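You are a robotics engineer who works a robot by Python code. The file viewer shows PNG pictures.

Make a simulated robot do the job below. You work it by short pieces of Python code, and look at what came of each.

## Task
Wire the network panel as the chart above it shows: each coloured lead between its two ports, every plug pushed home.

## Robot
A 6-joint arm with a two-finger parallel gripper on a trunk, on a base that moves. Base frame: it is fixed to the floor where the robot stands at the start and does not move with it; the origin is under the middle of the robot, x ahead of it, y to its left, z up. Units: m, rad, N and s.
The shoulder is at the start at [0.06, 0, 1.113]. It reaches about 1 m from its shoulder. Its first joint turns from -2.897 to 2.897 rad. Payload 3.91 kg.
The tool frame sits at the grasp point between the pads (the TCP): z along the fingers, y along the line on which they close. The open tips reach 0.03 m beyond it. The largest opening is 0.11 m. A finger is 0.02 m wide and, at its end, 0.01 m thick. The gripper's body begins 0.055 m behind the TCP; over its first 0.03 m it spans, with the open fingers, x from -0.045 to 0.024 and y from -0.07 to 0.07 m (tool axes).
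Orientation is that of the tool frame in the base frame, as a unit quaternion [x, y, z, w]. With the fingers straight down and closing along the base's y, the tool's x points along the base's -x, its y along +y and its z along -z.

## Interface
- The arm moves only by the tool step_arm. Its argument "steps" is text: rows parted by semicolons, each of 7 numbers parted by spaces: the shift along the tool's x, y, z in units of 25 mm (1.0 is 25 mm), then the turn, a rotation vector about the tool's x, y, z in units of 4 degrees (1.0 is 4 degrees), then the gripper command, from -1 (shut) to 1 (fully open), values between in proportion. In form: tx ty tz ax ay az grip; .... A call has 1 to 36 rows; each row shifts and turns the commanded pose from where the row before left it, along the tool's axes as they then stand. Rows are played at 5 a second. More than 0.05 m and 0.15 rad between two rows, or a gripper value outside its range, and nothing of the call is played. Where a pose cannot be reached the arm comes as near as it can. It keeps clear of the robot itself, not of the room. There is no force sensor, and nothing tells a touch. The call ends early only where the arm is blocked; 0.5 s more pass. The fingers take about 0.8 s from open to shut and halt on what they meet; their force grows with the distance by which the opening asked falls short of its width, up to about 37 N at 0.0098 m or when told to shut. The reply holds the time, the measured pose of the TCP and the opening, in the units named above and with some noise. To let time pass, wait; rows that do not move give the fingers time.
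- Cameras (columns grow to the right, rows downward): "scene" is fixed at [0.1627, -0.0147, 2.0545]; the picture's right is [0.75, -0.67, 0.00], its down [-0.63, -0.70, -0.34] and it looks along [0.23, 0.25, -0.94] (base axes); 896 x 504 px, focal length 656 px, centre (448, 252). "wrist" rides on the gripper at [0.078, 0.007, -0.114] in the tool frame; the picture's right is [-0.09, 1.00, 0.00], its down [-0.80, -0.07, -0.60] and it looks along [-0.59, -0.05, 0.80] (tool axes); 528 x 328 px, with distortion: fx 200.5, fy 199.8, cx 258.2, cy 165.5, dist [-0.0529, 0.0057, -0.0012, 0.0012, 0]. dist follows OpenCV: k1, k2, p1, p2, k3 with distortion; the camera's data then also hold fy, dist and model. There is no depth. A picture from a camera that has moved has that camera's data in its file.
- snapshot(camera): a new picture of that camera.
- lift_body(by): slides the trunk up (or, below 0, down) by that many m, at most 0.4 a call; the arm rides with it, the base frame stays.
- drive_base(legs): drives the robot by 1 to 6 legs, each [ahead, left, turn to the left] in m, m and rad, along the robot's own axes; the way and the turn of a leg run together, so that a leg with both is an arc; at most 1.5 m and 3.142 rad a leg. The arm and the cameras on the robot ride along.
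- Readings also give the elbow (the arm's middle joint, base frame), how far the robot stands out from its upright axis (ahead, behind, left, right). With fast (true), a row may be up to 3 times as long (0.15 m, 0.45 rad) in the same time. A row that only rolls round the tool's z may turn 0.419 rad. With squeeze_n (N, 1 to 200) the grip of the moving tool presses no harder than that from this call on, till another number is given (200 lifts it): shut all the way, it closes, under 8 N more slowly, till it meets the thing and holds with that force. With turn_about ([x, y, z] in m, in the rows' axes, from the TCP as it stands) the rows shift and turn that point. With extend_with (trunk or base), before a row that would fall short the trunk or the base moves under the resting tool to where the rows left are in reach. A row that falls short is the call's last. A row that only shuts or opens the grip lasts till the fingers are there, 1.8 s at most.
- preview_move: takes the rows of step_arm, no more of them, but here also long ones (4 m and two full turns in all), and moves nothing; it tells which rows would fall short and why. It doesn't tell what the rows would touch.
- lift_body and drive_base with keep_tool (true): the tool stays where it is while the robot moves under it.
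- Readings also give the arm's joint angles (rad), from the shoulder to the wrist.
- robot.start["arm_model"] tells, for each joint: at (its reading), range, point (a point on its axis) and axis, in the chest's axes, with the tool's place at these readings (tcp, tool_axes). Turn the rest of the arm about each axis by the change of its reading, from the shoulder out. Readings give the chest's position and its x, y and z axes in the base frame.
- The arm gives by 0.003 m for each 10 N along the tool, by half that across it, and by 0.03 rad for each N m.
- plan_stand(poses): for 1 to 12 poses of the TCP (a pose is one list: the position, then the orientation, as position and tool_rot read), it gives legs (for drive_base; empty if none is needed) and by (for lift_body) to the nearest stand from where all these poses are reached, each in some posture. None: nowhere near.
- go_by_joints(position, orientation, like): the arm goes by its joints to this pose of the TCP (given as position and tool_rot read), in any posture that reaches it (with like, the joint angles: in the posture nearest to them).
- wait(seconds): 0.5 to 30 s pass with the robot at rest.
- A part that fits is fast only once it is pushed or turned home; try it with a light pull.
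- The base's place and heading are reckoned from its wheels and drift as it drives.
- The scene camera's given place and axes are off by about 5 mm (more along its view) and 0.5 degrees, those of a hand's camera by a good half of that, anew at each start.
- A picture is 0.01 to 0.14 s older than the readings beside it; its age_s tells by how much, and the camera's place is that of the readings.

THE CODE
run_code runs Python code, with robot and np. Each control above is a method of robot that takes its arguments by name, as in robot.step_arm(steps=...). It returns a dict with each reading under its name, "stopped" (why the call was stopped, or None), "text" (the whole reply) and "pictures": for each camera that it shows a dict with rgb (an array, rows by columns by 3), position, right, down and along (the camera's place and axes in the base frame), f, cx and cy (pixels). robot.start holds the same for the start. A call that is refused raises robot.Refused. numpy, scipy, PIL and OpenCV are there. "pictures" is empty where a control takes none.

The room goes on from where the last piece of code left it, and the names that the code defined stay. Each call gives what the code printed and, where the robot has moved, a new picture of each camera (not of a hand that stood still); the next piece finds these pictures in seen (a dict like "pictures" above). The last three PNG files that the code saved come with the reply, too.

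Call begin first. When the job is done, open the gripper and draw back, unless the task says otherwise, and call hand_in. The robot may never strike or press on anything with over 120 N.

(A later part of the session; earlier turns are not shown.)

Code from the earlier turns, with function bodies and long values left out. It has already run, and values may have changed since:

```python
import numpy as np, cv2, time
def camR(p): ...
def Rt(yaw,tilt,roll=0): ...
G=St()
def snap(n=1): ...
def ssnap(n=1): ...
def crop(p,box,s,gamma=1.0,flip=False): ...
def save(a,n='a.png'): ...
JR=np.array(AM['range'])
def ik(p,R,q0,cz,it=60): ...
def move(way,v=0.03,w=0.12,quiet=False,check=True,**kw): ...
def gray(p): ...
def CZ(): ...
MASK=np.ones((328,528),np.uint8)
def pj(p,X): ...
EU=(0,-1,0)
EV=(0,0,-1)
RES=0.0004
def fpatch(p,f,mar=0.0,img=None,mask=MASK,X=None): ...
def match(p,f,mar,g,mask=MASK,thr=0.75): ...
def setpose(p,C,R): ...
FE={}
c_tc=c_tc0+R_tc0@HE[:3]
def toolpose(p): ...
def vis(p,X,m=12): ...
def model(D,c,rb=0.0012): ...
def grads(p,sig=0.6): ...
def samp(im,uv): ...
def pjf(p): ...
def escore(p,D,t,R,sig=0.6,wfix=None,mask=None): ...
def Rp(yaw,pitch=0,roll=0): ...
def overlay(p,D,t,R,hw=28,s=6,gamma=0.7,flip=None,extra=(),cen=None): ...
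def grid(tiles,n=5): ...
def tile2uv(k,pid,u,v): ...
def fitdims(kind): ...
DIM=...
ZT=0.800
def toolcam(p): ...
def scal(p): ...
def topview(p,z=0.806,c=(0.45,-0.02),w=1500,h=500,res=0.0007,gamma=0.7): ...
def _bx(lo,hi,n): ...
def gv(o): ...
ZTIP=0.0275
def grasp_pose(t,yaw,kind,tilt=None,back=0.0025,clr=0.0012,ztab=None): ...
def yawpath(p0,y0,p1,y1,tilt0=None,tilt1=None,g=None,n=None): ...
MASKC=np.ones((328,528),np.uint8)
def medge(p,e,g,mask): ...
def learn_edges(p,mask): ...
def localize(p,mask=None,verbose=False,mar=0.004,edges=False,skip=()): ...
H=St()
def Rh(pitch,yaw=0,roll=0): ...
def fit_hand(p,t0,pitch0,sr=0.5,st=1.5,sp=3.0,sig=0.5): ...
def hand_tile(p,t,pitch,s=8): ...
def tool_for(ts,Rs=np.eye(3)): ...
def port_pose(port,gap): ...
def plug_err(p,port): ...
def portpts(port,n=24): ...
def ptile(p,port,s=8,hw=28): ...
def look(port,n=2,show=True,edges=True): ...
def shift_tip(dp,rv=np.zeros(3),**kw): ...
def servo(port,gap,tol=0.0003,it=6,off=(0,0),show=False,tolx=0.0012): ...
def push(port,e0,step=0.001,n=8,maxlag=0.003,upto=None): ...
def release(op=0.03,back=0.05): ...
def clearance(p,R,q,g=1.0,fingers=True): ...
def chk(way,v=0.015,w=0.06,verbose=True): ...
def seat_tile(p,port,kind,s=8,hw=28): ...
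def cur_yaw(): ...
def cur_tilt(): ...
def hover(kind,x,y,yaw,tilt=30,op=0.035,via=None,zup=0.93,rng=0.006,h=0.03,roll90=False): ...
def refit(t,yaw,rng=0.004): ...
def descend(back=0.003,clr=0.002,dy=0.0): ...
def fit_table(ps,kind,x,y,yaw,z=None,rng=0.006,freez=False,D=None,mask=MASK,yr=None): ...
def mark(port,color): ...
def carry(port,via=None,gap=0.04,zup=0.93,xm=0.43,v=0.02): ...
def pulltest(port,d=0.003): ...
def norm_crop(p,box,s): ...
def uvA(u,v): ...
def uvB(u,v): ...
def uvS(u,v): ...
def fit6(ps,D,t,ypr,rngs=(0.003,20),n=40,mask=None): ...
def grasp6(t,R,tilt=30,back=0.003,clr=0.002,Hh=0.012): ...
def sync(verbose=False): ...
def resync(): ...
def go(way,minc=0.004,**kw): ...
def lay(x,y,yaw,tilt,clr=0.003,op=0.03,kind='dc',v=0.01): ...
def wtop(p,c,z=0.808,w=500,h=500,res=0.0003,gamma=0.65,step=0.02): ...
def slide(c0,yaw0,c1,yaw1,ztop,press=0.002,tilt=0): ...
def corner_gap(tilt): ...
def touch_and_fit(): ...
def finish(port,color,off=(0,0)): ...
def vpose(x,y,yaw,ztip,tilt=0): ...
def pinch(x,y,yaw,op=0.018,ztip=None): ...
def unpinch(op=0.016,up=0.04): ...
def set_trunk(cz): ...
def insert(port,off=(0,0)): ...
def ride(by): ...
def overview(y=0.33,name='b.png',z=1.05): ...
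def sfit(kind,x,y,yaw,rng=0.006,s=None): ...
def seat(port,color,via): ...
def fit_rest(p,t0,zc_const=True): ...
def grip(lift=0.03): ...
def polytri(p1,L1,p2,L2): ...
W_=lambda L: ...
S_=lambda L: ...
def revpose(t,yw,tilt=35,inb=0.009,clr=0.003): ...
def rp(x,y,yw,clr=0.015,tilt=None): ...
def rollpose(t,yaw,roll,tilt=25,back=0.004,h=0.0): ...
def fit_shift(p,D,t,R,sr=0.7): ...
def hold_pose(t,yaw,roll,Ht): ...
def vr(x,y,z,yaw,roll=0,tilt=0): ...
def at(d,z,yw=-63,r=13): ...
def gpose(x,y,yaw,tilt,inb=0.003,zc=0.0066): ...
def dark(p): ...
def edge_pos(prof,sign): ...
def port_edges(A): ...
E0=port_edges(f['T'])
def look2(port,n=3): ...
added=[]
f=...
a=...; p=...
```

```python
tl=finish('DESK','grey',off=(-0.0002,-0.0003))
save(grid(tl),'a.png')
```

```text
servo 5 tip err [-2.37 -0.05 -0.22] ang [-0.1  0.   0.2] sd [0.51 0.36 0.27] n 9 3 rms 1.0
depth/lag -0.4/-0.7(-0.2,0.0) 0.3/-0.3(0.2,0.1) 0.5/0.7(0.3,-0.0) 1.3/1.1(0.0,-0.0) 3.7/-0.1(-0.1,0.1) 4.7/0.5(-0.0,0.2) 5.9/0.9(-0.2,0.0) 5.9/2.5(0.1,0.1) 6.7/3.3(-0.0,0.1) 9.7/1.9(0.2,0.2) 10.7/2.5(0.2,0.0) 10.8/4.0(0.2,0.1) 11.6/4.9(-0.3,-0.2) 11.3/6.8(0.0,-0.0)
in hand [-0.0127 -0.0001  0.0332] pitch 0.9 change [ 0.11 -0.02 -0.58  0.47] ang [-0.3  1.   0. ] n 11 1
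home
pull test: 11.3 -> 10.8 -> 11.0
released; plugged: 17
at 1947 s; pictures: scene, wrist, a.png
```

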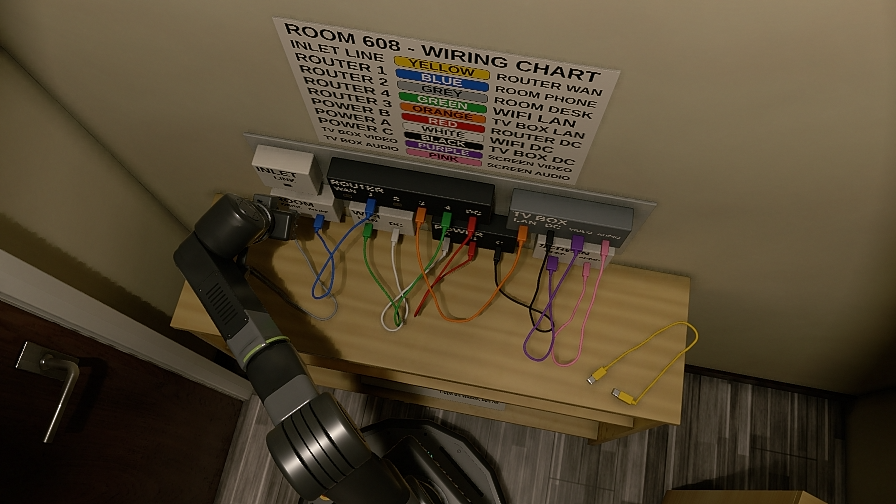

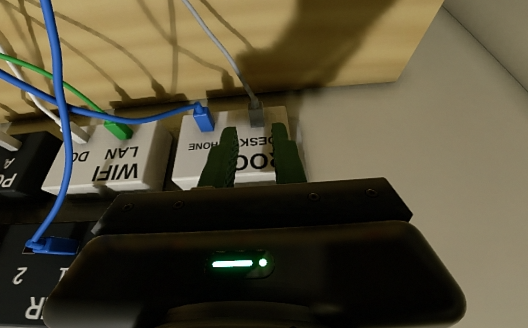

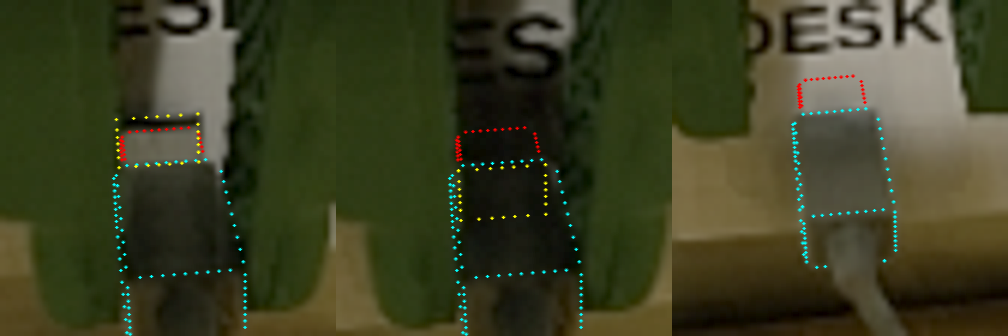

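```python
go([(np.array([0.45,0.34,0.98]),Rt(0,15)),(np.array([0.42,0.40,0.93]),Rt(0,5))],quiet=True)
pa=localize(snap(3),mask=MASK*MASKC)
go([(np.array([0.41,0.46,0.95]),Rt(0,5))],quiet=True)
pb=localize(snap(3),mask=MASK*MASKC);s=scal(ssnap(3));H.s=s
save(grid([wtop(pa,(0.42,0.34),z=0.81,w=800,h=650,res=0.0003,step=0.02,gamma=0.55),topview(s,c=(0.45,0.25),w=900,h=650,res=0.0005)]),'a.png')
```

```text
at 1952 s; pictures: scene, wrist, a.png
```

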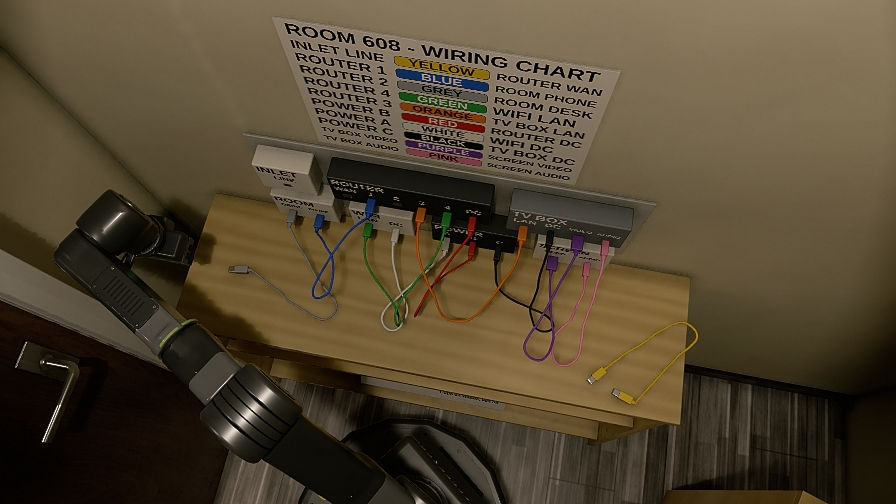

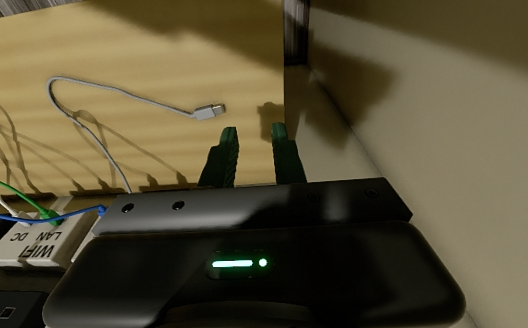

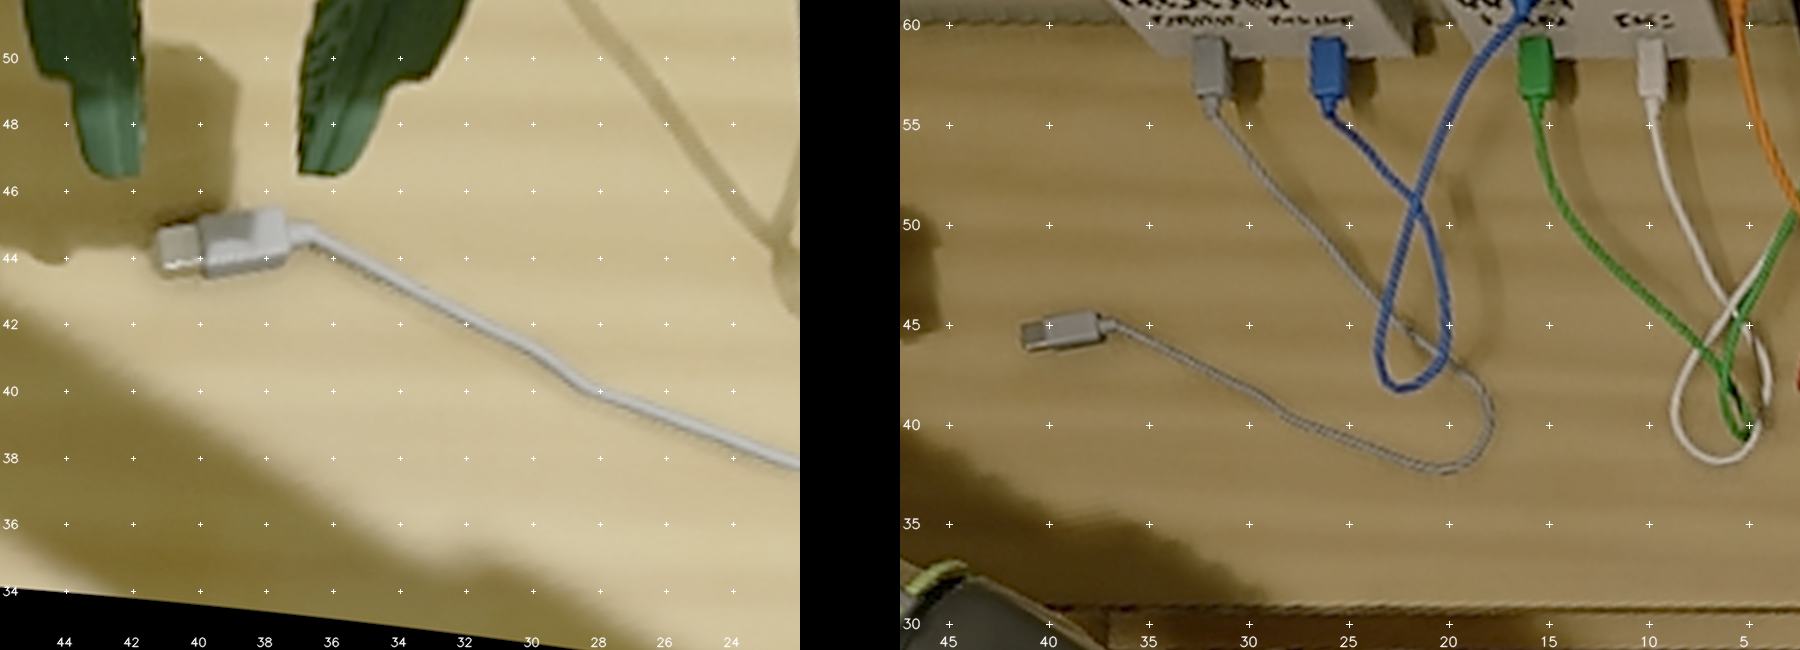

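```python
t,y1,sc=fit_table([pa,pb],'rj',0.444,0.399,99,rng=0.004);print(t,y1,sc)
print(fit6([pa,pb,s],DIM['rj'],t,(y1,0,0),rngs=(0.001,6)))
for tilt in (21,25):
    gp,gR=grasp_pose(t,y1,'rj',tilt,back=0.004,clr=0.003,ztab=ZT)
    print(clearance(gp+[0,0,0.02],gR,ik(gp+[0,0,0.02],gR,G.q-np.array([0,0,0,0,0,0,1.7]),CZ())[0],gv(0.028)))
tl=[hover('rj',t[0],t[1],y1,tilt=22,op=0.028,zup=0.93,rng=0.003)]
tl.append(descend(back=0.004,clr=0.003))
save(grid(tl),'a.png')
```

```text
[0.4447 0.3994 0.806 ] 99.46896401129024 0.2644378202991505
(array([0.4443, 0.3995, 0.807 ]), array([100.4104,   2.667 ,  -4.6567]), np.float64(0.2718631664088283))
(np.float64(0.026854025811978762), 'table', 19)
(np.float64(0.026835536975611415), 'table', 19)
fit [0.4423 0.401  0.806 ] yaw 98.3 score 0.251 moved [-2.3  1.7] -1.2
fit [0.4428 0.4001 0.806 ] yaw 98.5 score 0.242 moved [ 0.5 -0.9] 0.2
left to go [ 1.9 -0.7 -1.7]
fit [0.4427 0.4037 0.806 ] yaw 98.3 score 0.232 moved [-0.1  3.7] -0.2
corner z 0.8037 plug in tool [-0.0133  0.0008  0.0344]
at 1960 s; pictures: scene, wrist, a.png
```

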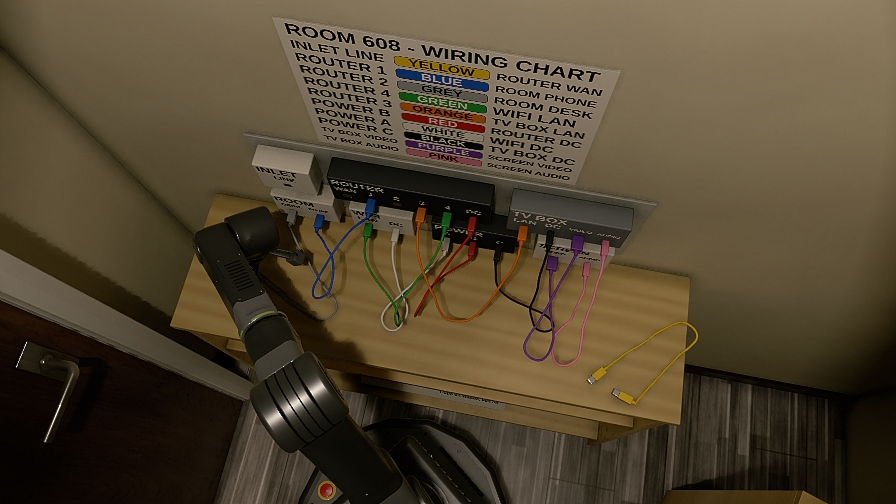

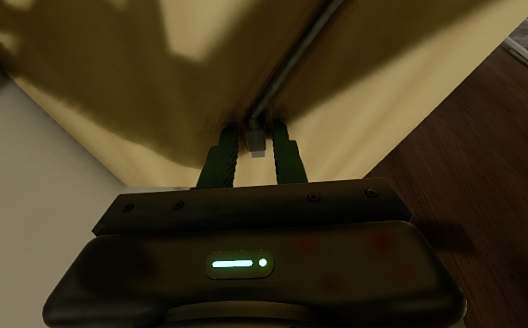

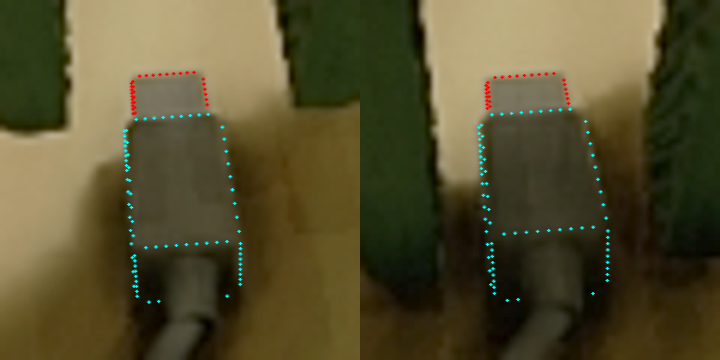

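```python
tl=grip(lift=0.03)
print(H.t,H.pitch,G.open)
save(grid(tl),'a.png')
assert 0.0130<G.open<0.0145
p0=G.cp.copy();y0=cur_yaw()
p1=np.array([0.41,0.39,0.92]);p2=np.array([0.36,0.33,0.99]);p3=np.array([0.35,0.19,1.04]);p4=np.array([0.42,0.09,1.07])
via=[(p1,Rt(y0-10,18))]+yawpath(p1,y0-10,p2,10,18,12,n=13)+[(p3,Rt(-5,10)),(p4,Rt(0,18)),(np.array([0.46,0.073,1.055]),Rt(0,22))]
chk(via+[port_pose('R2',0.04),port_pose('R2',-0.011)])
```

```text
resting: corner z 0.8033 plug in tool [-0.0126  0.0013  0.0327] yaw off -0.1 score 0.227
free pitch 0.0 score 0.227 [-0.0126  0.0013  0.0327]
shut 0.014 [-0.013  -0.0002  0.0324] pitch 0.4 score 0.210
lifted 0.014 [-0.0131 -0.0001  0.0324] pitch 0.1 score 0.255
[-0.0129 -0.0001  0.0325] 0.0 0.014
clear 0.005 boxes 9 sv 0.138 qmin [-1.71  0.04  0.    1.17 -0.18  1.17 -0.95] qmax [-1.06  0.55  0.    1.36  0.3   1.61  0.97]
at 1965 s; pictures: scene, wrist, a.png
```

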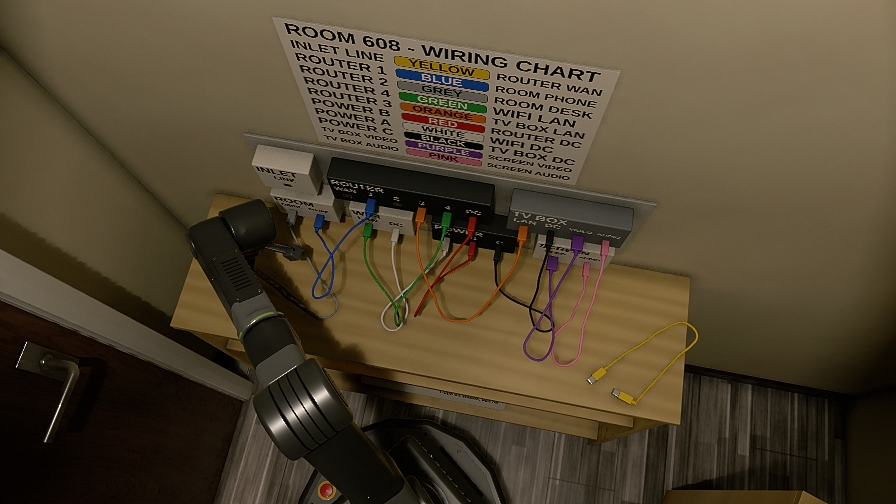

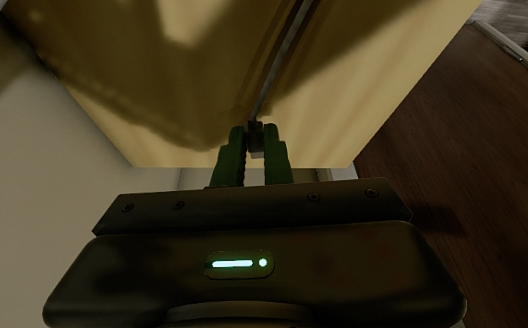

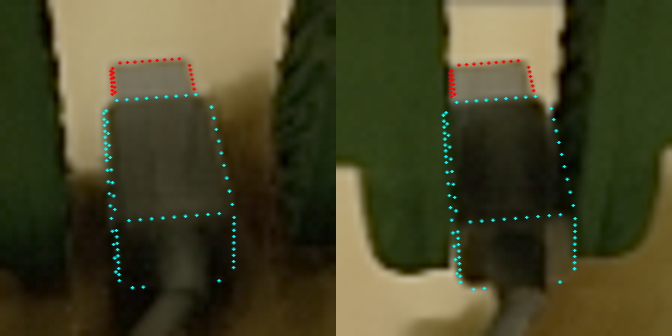

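```python
go(via[:-2],v=0.012,w=0.08,quiet=True)
s0=scal(ssnap(1))
tl=[carry('R2',via=via[-2:],v=0.012)]
s=scal(ssnap(1))
save(grid(tl+[crop(q,(240,190,420,360),3.5,0.6) for q in (s0,s)]),'a.png')
```

```text
loc 27 0 rms 0.59 [ 0.2  -0.72  1.41] [-0.02 -0.06 -0.01]
['LINE', 'lLINE', 'WAN', 'lTLAN', 'lTDC', 'lDESK', 'lPHONE', 'lPA', 'lPC', 't0', 't1', 't5', 't6', 't7', 't8', 't9', 't10', 't12', 't14', 't15', 's_lWLAN3', 's_lWLAN4', 's_lWDC0', 's_lWDC1', 's_lWDC2', 's_t102', 's_t103'] 21
in hand 0.014 [-0.0133 -0.0002  0.0323] pitch -0.0 score 0.187 change [ 0.09 -0.1  -0.47 -0.02]
at 1980 s; pictures: scene, wrist, a.png
```

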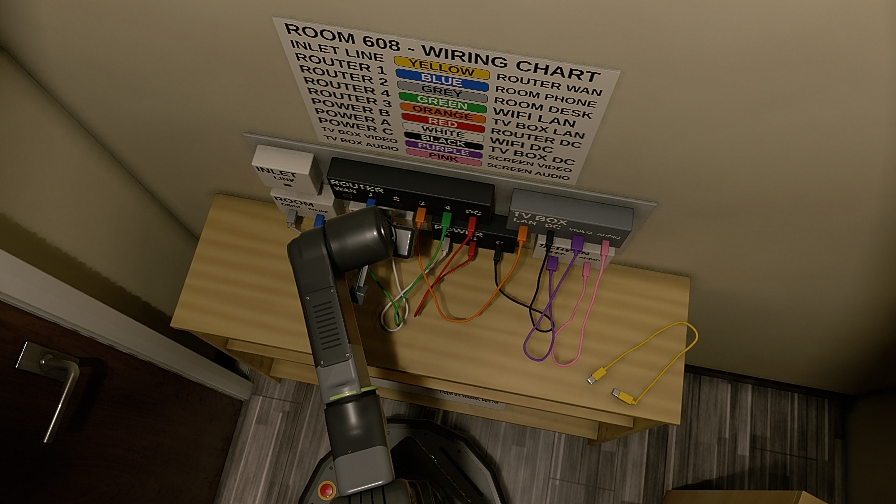

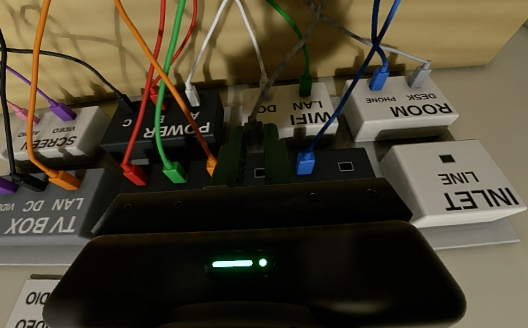

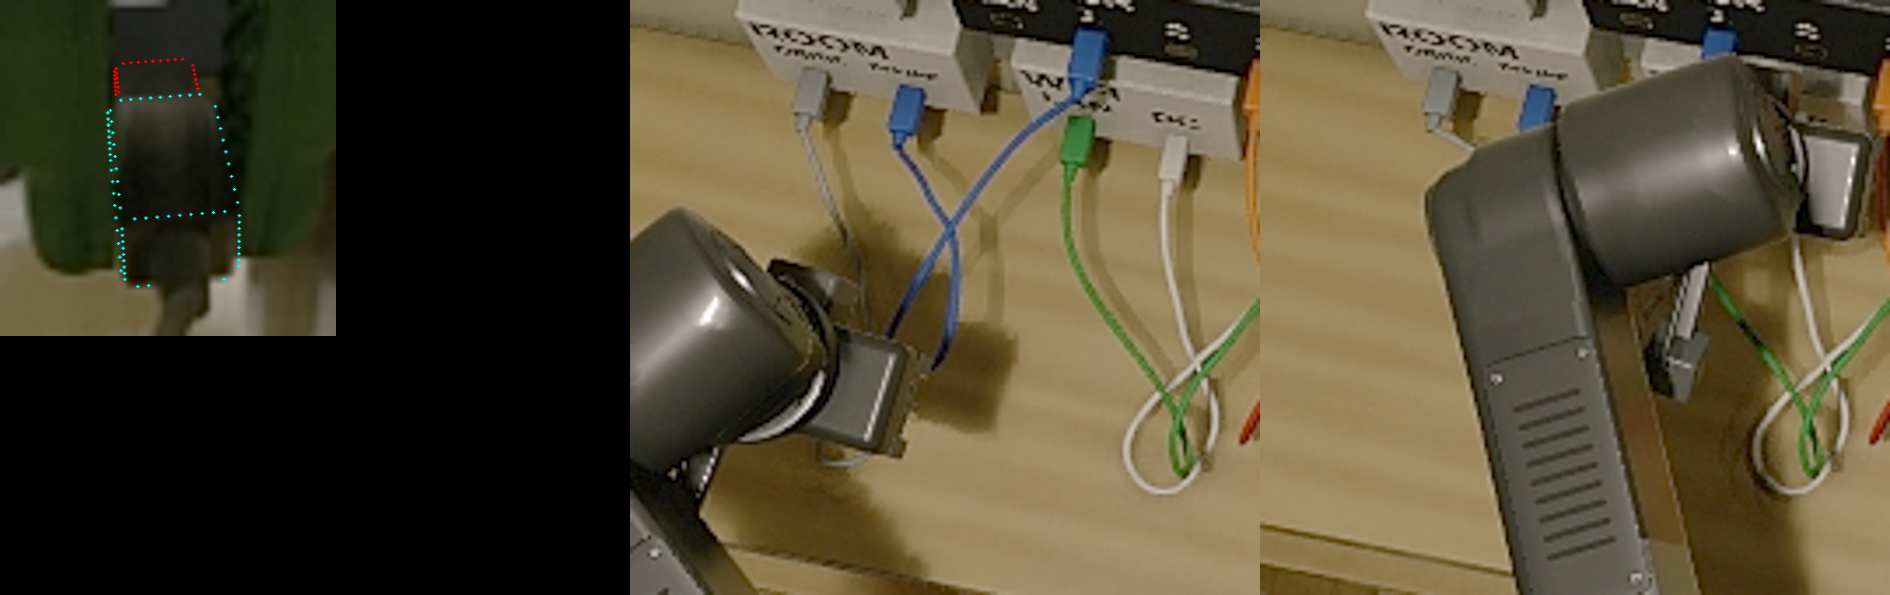

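```python
def probe(port,off):
    pB,e,a=servo(port,0.005,tol=0.001,off=off)
    c0=G.cp[0]-e[0];log=[]
    for i in range(16):
        shift_tip(np.array([0.001,0,0]),v=0.003);p,e,a=look(port,show=False);lag=G.cp[0]-c0-e[0]
        log.append((e[0]*1e3,lag*1e3))
        if lag>0.003: break
    print('probe',' '.join('%.1f/%.1f'%l for l in log))
    shift_tip(np.array([-0.011,0,0]),v=0.005)
    ray_=(H.t-c_tc)/np.linalg.norm(H.t-c_tc);k=ray_@Rh(H.pitch)[:,0]
    s_=(-0.0004-e[0])/k;print('along-ray correction %.1f mm'%(s_*1e3))
    if abs(s_)<0.005: H.t=H.t+ray_*s_;H.t[1]=-0.0001
    return s_
H.t=np.array([-0.0131,-0.0001,0.0324])
probe('R2',(0,0.012));print(H.t)
pB,e,a=servo('R2',0.008,tol=0.0005);tl=[ptile(pB,'R2',6)]
tl+=finish('R2','grey')
save(grid(tl),'a.png')
```

```text
servo 2 tip err [-4.72  0.79 11.45] ang [ 0.3  0.1 -0.1] sd [0.03 0.04 0.03] n 25 16 rms 0.8
probe -4.1/0.4 -3.6/0.9 -2.7/1.0 -1.9/1.2 -1.9/2.2 -1.9/3.2
along-ray correction 1.9 mm
[-0.0141 -0.0001  0.034 ]
servo 3 tip err [-6.89 -0.12 -0.37] ang [ 0.2  0.1 -0.1] sd [0.03 0.05 0.03] n 22 15 rms 0.8
servo 2 tip err [-2.05  0.15  0.19] ang [ 0.2  0.1 -0.1] sd [0.03 0.05 0.03] n 23 13 rms 0.8
depth/lag -1.4/0.5(0.8,-0.4) -0.5/0.9(0.5,0.1) 1.5/0.0(0.6,-0.5) 2.2/0.5(0.3,-0.5) 3.2/0.7(0.3,-0.5) 5.2/0.3(-0.1,-0.5) 6.0/1.2(-0.0,-0.5) 6.3/2.4(-0.1,-0.5) 6.8/3.6(-0.1,-0.6) 7.6/4.4(0.0,-0.5) 8.3/5.3(0.1,-0.5) 10.6/4.5(0.3,-0.5) 12.4/4.4(0.2,-0.6) 12.4/6.0(0.2,-0.6) 12.4/7.6(0.2,-0.6)
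in hand [-0.0138 -0.0008  0.0342] pitch -0.7 change [-0.08 -0.68  0.21 -0.35] ang [ 0.2  1.  -0.1] n 20 13
home
pull test: 12.5 -> 12.5 -> 12.5
released; plugged: 18
at 2020 s; pictures: scene, wrist, a.png
```

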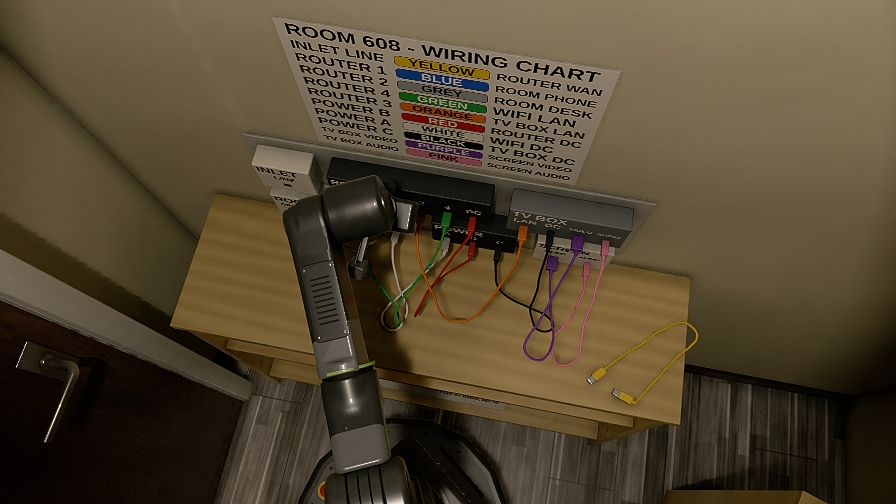

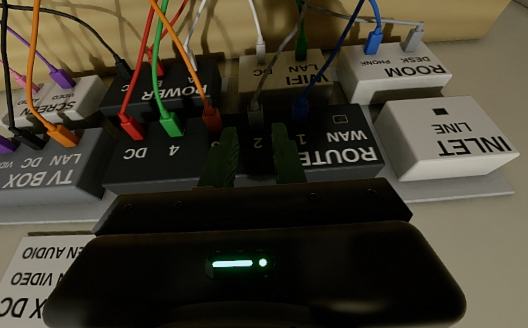

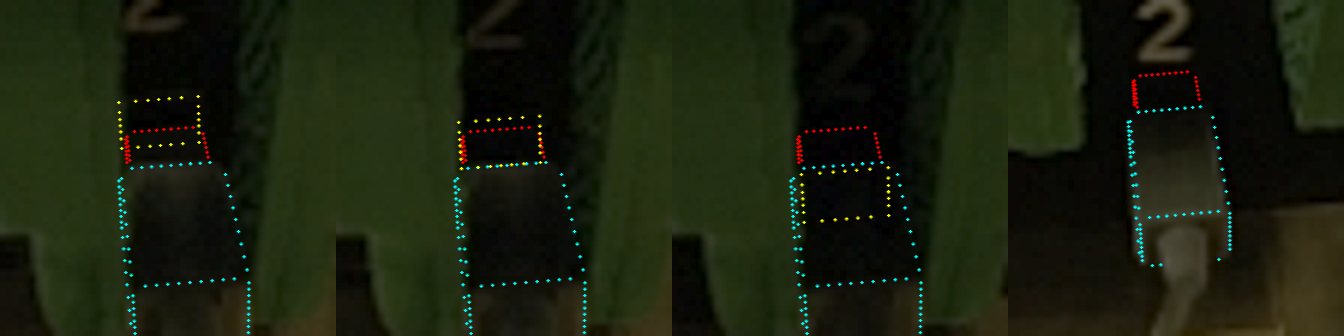

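```python
go([(np.array([0.46,0.05,1.12]),Rt(0,18))],quiet=True)
set_trunk(0.88)
s=scal(ssnap(3));H.s=s
go([(np.array([0.44,-0.2,1.12]),Rt(0,12)),(np.array([0.42,-0.40,1.08]),Rt(0,8)),(np.array([0.40,-0.42,0.94]),Rt(0,3))],quiet=True)
pa=localize(snap(3),mask=MASK*MASKC)
save(grid([wtop(pa,(0.40,-0.40),z=0.81,w=800,h=650,res=0.0003,step=0.02,gamma=0.55),topview(s,c=(0.45,-0.35),w=900,h=650,res=0.0005)]),'a.png')
```

```text
trunk 0.8789 [-1.066  0.089  0.     1.353 -0.129  1.408  0.431]
at 2030 s; pictures: scene, wrist, a.png
```

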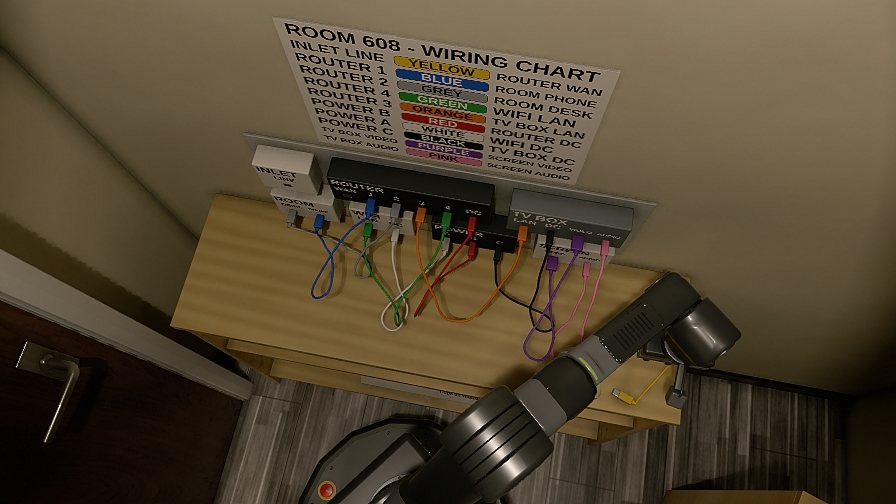

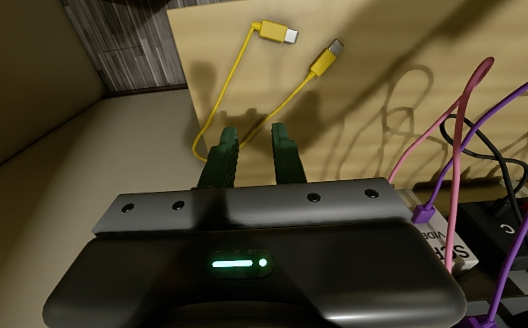

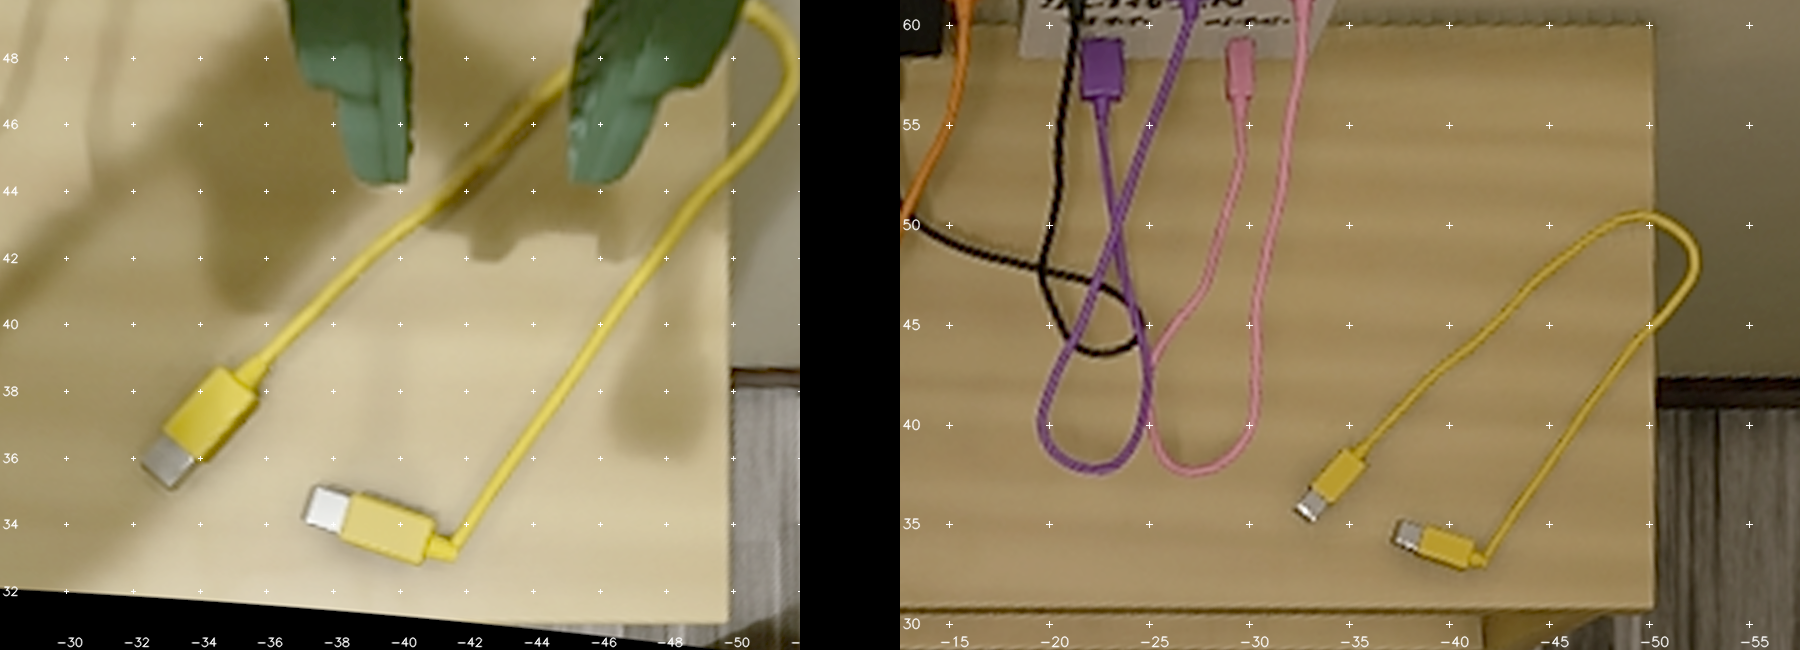

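```python
t,y1,sc=fit_table([pa,s],'rj',0.363,-0.335,140,rng=0.004);print(t,y1,sc)
print(fit6([pa,s],DIM['rj'],t,(y1,0,0),rngs=(0.001,6)))
t2,y2,sc=fit_table([pa,s],'rj',0.343,-0.384,75,rng=0.004);print(t2,y2,sc)
for yy in (y1,y1-12):
    gp,gR=grasp_pose(t,yy,'rj',22,back=0.004,clr=0.003,ztab=ZT)
    chk(yawpath(G.cp.copy(),0,np.array([0.39,-0.39,0.93]),yy,3,15,gv(0.028),n=22)+[(gp+[0,0,0.03],gR),(gp,gR)])
```

```text
[ 0.3642 -0.3347  0.806 ] 139.54825972056992 0.2964151204273363
(array([ 0.3642, -0.3355,  0.8077]), array([135.0235, -14.4327,  -3.171 ]), np.float64(0.3150980166626131))
[ 0.3428 -0.3842  0.806 ] 70.10108137772139 0.30761738339631073
clear 0.007 table 19 sv 0.150 qmin [-0.01  0.51  0.    1.2   0.01  1.3  -3.11] qmax [ 0.11  0.7   0.    1.37  0.15  1.6  -0.78] JOINT LIMIT
clear 0.007 table 19 sv 0.150 qmin [ 0.02  0.51  0.    1.2   0.04  1.3  -2.93] qmax [ 0.11  0.7   0.    1.36  0.16  1.6  -0.78]
at 2030 s; pictures: none, as the robot has not moved
```

```python
print(JR)
H.kind='rj';H.D=DIM['rj'];H.tilt=22
yy=123
gp,gR=grasp_pose(t,yy,'rj',22,back=0.004,clr=0.003,ztab=ZT)
cen=t-Rp(y1)[:,0]*0.013; tsh=cen+Rp(yy)[:,0]*0.013
gp,gR=grasp_pose(tsh,yy,'rj',22,back=0.004,clr=0.003,ztab=ZT)
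way=yawpath(G.cp.copy(),0,np.array([0.385,-0.39,0.93]),yy,3,15,gv(0.034),n=20)+[(gp+[0,0,0.028],gR)]
chk(way+[(gp,gR)])
go(way,quiet=True)
p=localize(snap(3),mask=MASK*MASKC)
t6,a6,sc=fit6([pa,p],DIM['rj'],t,(y1,0,0),rngs=(0.0015,12));print(t6,a6,sc,G.q)
t1,yw,sc=fit_table([p],'rj',t[0],t[1],y1,rng=0.003);print(t1,yw,sc)
save(grid([overlay(p,DIM['rj'],t6,Rp(*a6),35,8),overlay(p,DIM['rj'],t1,Rp(yw),35,8)]),'a.png')
```

```text
[[-2.8623  2.8623]
 [-1.4661  2.0595]
 [ 0.      0.    ]
 [ 0.0349  2.6529]
 [-2.8623  2.8623]
 [-2.0071  2.0071]
 [-3.002   3.002 ]]
clear 0.007 table 19 sv 0.150 qmin [ 0.03  0.51  0.    1.21  0.04  1.3  -2.86] qmax [ 0.11  0.69  0.    1.36  0.16  1.59 -0.78] 
[ 0.3644 -0.3336  0.8047] [137.8328  -1.6531  -4.2399] 0.32255582119885706 [ 0.033  0.654  0.     1.328  0.119  1.525 -2.847]
[ 0.3647 -0.3341  0.806 ] 137.66614346981848 0.3257285282384282
at 2035 s; pictures: scene, wrist, a.png
```

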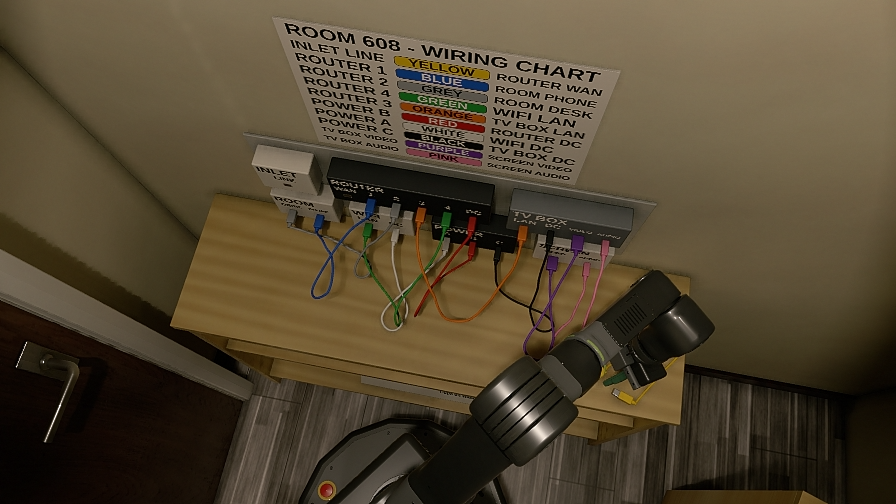

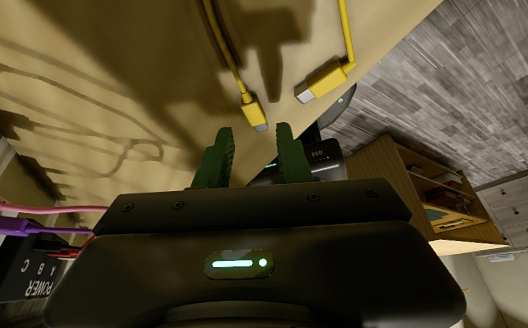

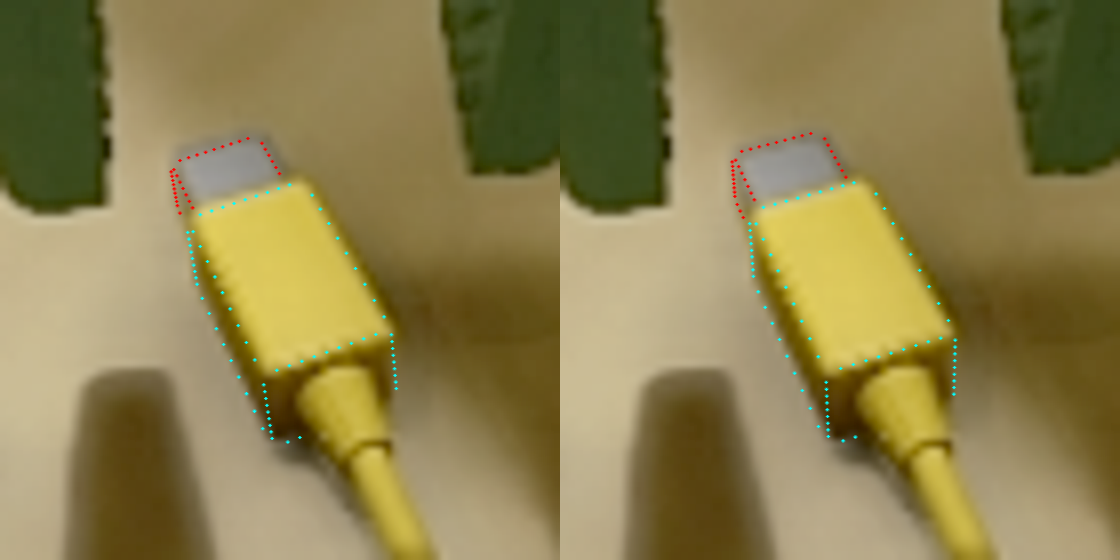

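```python
yy=129
cen=t1-Rp(yw)[:,0]*0.013; tsh=cen+Rp(yy)[:,0]*0.013
gp,gR=grasp_pose(tsh,yy,'rj',22,back=0.004,clr=0.003,ztab=ZT)
go([(gp+[0,0,0.012],gR,gv(0.028))],v=0.008,minc=0.001)
o=G.p-G.cp
move([(gp-0.5*o*[1,1,0],gR)],v=0.004)
move([(G.cp,G.cR,gv(0.02)),(G.cp,G.cR),(G.cp,G.cR,-1.0)]+[(G.cp,G.cR)]*3+[(G.cp,G.cR,gv(0.022))]+[(G.cp,G.cR)]*4,check=False)
tl=[refit(tsh,yy,0.003)]
tp,tR=toolpose(H.wp);H.t0=tR.T@(H.wt-tp);print(H.t0,(tp+tR@[0.01,0,ZTIP])[2])
save(grid(tl),'a.png')
```

```text
at [ 0.3831 -0.3518  0.8459] err [ 2.17 -0.75  1.66] [ 0.08 -0.29 -0.  ] open 0.0277
at [ 0.3827 -0.3501  0.8328] err [2.47 0.71 0.56] [ 0.07 -0.27 -0.11] open 0.0277
at [ 0.3822 -0.3502  0.8328] err [2.05 0.65 0.56] [ 0.16 -0.2   0.  ] open 0.0217
fit [ 0.3657 -0.3321  0.806 ] yaw 129.7 score 0.312 moved [-0.4  0.6] 0.7
[-0.0129  0.0005  0.033 ] 0.8025710435403006
at 2041 s; pictures: scene, wrist, a.png
```

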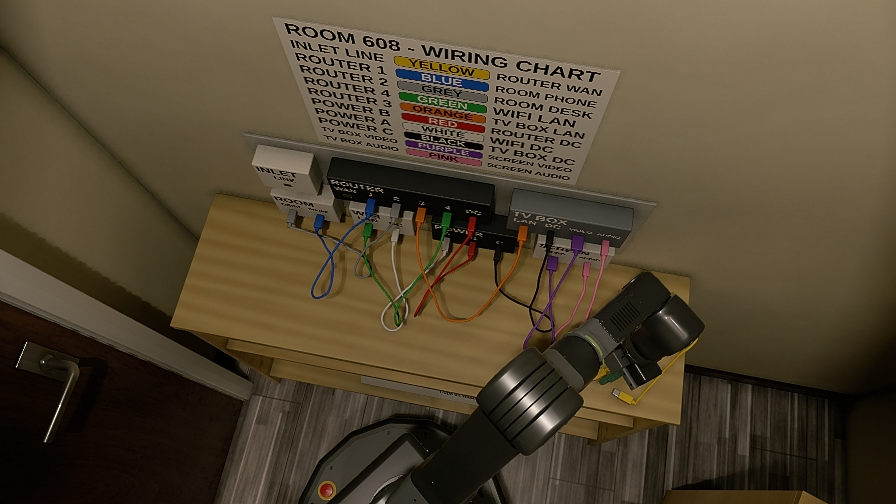

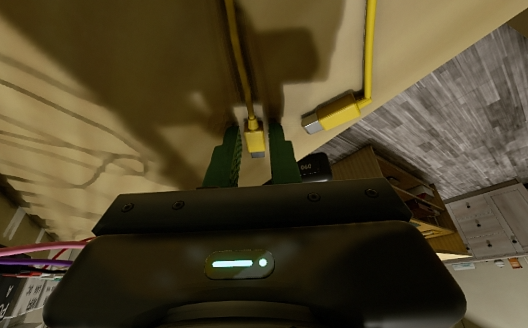

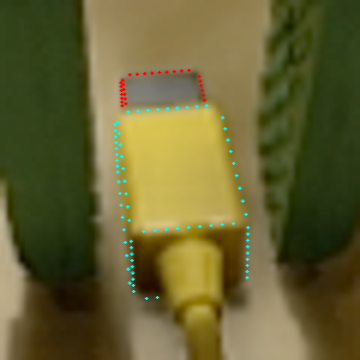

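```python
tl=grip(lift=0.03)
print(H.t,H.pitch,G.open)
assert 0.0130<G.open<0.0145
p1=np.array([0.41,-0.37,0.92]);p2=np.array([0.44,-0.385,1.0])
way=[(p1,Rt(120,15))]+yawpath(p1,120,p2,85,15,10,n=6)
chk(way+yawpath(p2,85,np.array([0.48,-0.39,1.12]),0,10,15,n=13))
go(way,v=0.006,w=0.05,quiet=True)
s=scal(ssnap(1))
save(grid(tl+[crop(s,(560,260,760,440),3.5,0.7)]),'a.png')
```

```text
resting: corner z 0.8021 plug in tool [-0.0146  0.0006  0.0336] yaw off 0.2 score 0.313
free pitch -0.3 score 0.315 [-0.0146  0.0006  0.0336]
shut 0.0136 [-0.0152 -0.0005  0.0332] pitch 0.5 score 0.303
lifted 0.0136 [-0.0152 -0.0006  0.0334] pitch -0.1 score 0.317
[-0.015  -0.0001  0.0334] 0.0 0.0136
clear 0.039 plug TAUD 1 sv 0.126 qmin [-0.01  0.47  0.    0.84  0.09  1.53 -2.89] qmax [ 0.03  0.65  0.    1.31  0.22  1.67 -0.6 ]
at 2052 s; pictures: scene, wrist
```

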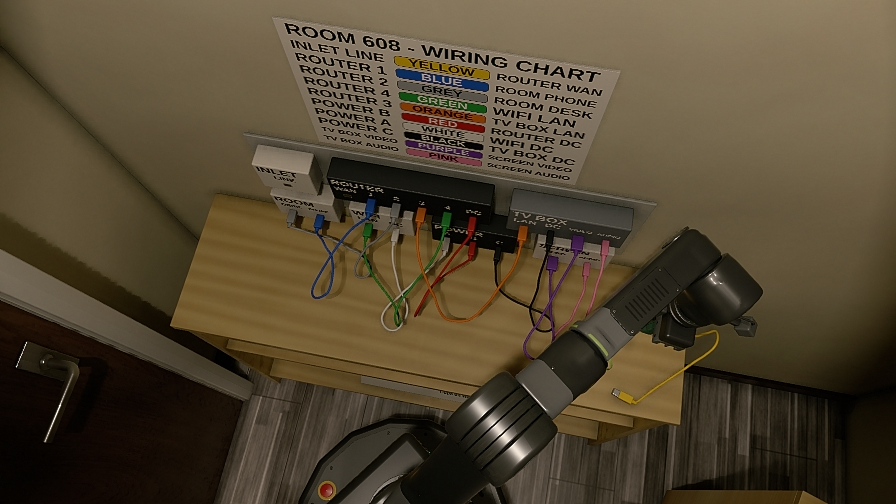

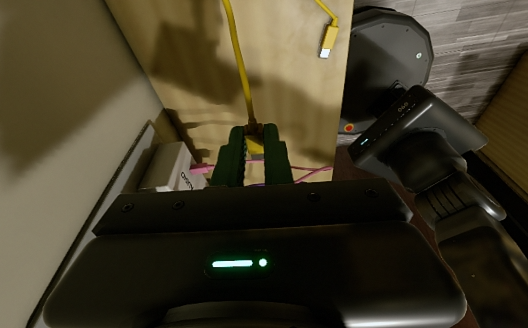

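```python
tl=[]
go([(np.array([0.455,-0.37,1.09]),Rt(80,12))],v=0.006,w=0.04,quiet=True)
for i in range(4):
    ride(0.055);resync()
    s=scal(ssnap(1));tl.append(crop(s,(580,240,780,430),2.3,0.7))
print(G.p,CZ())
save(grid(tl),'b.png')
```

```text
[ 0.4558 -0.373   1.3094] 1.0995
at 2062 s; pictures: scene, wrist, b.png
```

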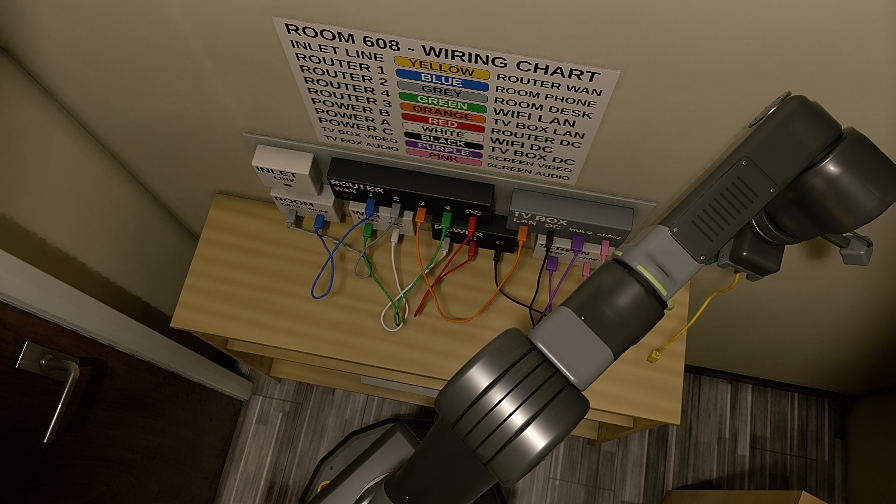

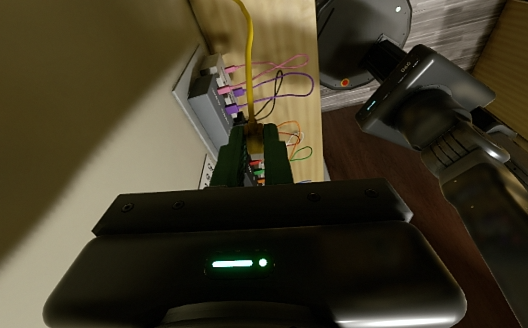

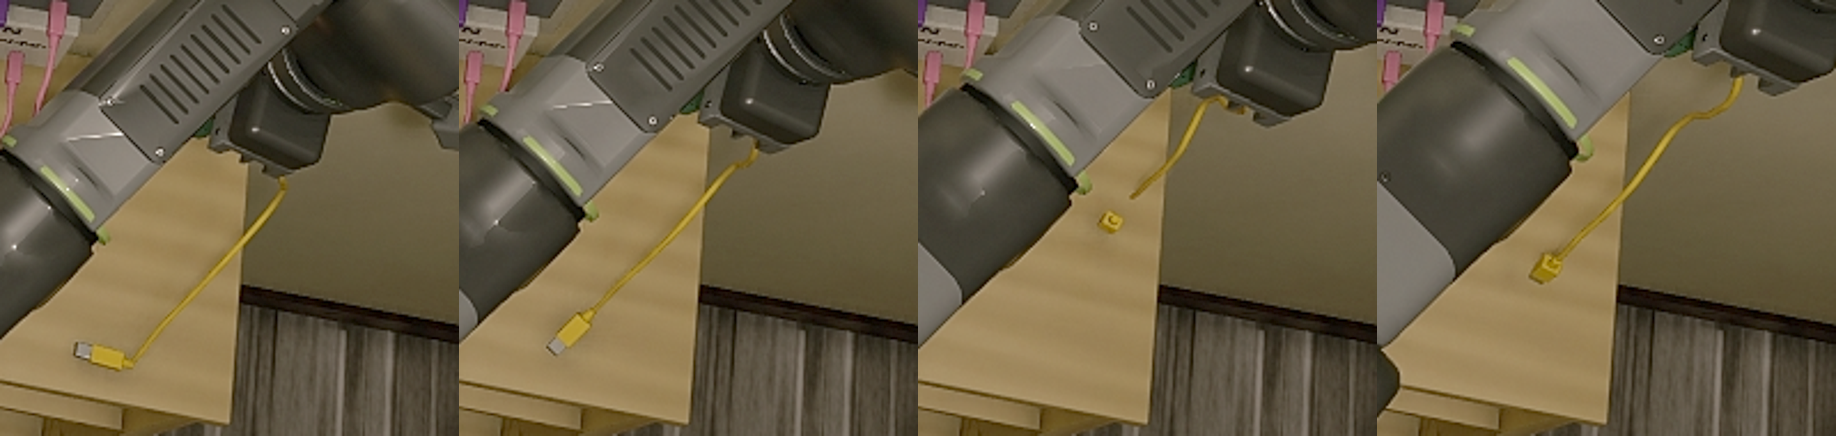

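```python
ride(0.04);resync()
p0=G.cp.copy();p1=np.array([0.46,-0.33,1.43])
way=yawpath(p0,80,p1,0,12,16,n=12)+[(np.array([0.45,-0.1,1.43]),Rt(0,15)),(np.array([0.45,0.15,1.43]),Rt(0,15))]+yawpath(np.array([0.45,0.15,1.43]),0,np.array([0.40,0.365,1.40]),-55,15,15,n=10)
chk(way)
go(way[:12],v=0.006,w=0.06,quiet=True)
go(way[12:14],v=0.012,quiet=True)
go(way[14:],v=0.008,w=0.05,quiet=True)
robot.wait(seconds=4)
s=scal(ssnap(2));print(G.p,CZ())
```

```text
clear 0.061 wall 1 sv 0.108 qmin [-1.7   0.09  0.    0.64 -0.27  1.65 -1.92] qmax [-0.    0.58  0.    1.15  0.25  2.02  1.92] JOINT LIMIT
clear 0.102 left 1 sv 0.108 qmin [-1.7   0.21  0.    0.64 -0.27  1.69  0.69] qmax [-1.32  0.58  0.    1.04 -0.17  2.02  1.92] JOINT LIMIT
Traceback (most recent call last):
  File "code231", line 7, in <module>
    go(way[14:],v=0.008,w=0.05,quiet=True)
    ~~^^^^^^^^^^^^^^^^^^^^^^^^^^^^^^^^^^^^
  File "code51", line 14, in go
    if c<minc: chk(way); raise Halt('clearance')
                         ^^^^^^^^^^^^^^^^^^^^^^^
Halt: clearance
at 2081 s; pictures: scene, wrist
```

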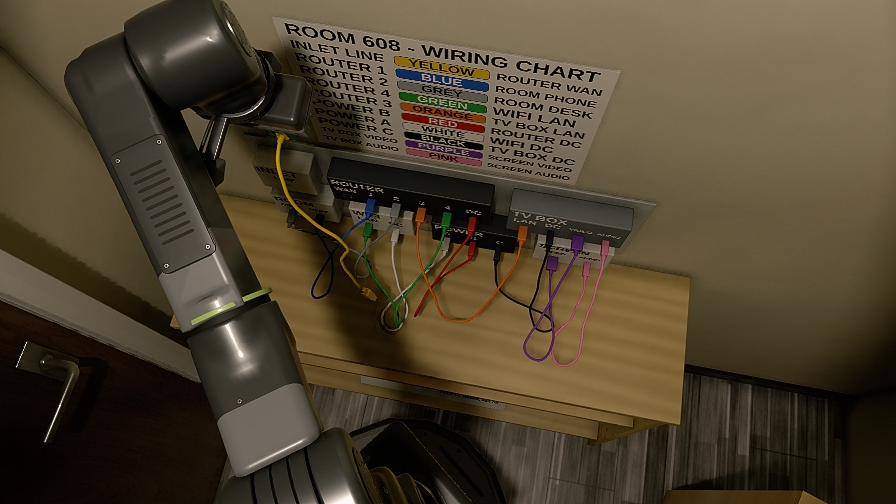

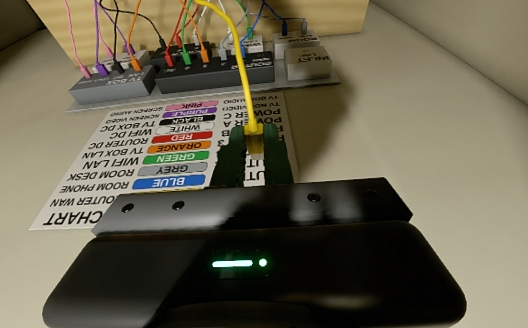

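```python
pA_=np.array([0.44,0.34,1.40])
way=[(np.array([0.45,0.28,1.42]),Rt(0,15)),(pA_,Rt(-5,15))]+yawpath(pA_,-5,np.array([0.40,0.37,1.31]),-55,15,15,n=9)
chk(way)
go(way,v=0.006,w=0.04,quiet=True)
robot.wait(seconds=5)
s=scal(ssnap(2));w=localize(snap(2),mask=MASK*MASKC);print(G.p,CZ())
save(crop(s,(120,150,380,380),4,0.6),'a.png')
```

```text
clear 0.101 left 1 sv 0.118 qmin [-1.71  0.22  0.    0.8  -0.27  1.69  0.65] qmax [-1.32  0.56  0.    1.02 -0.16  1.77  1.99] 
[0.4006 0.3718 1.3116] 1.1227
at 2103 s; pictures: scene, wrist, a.png
```

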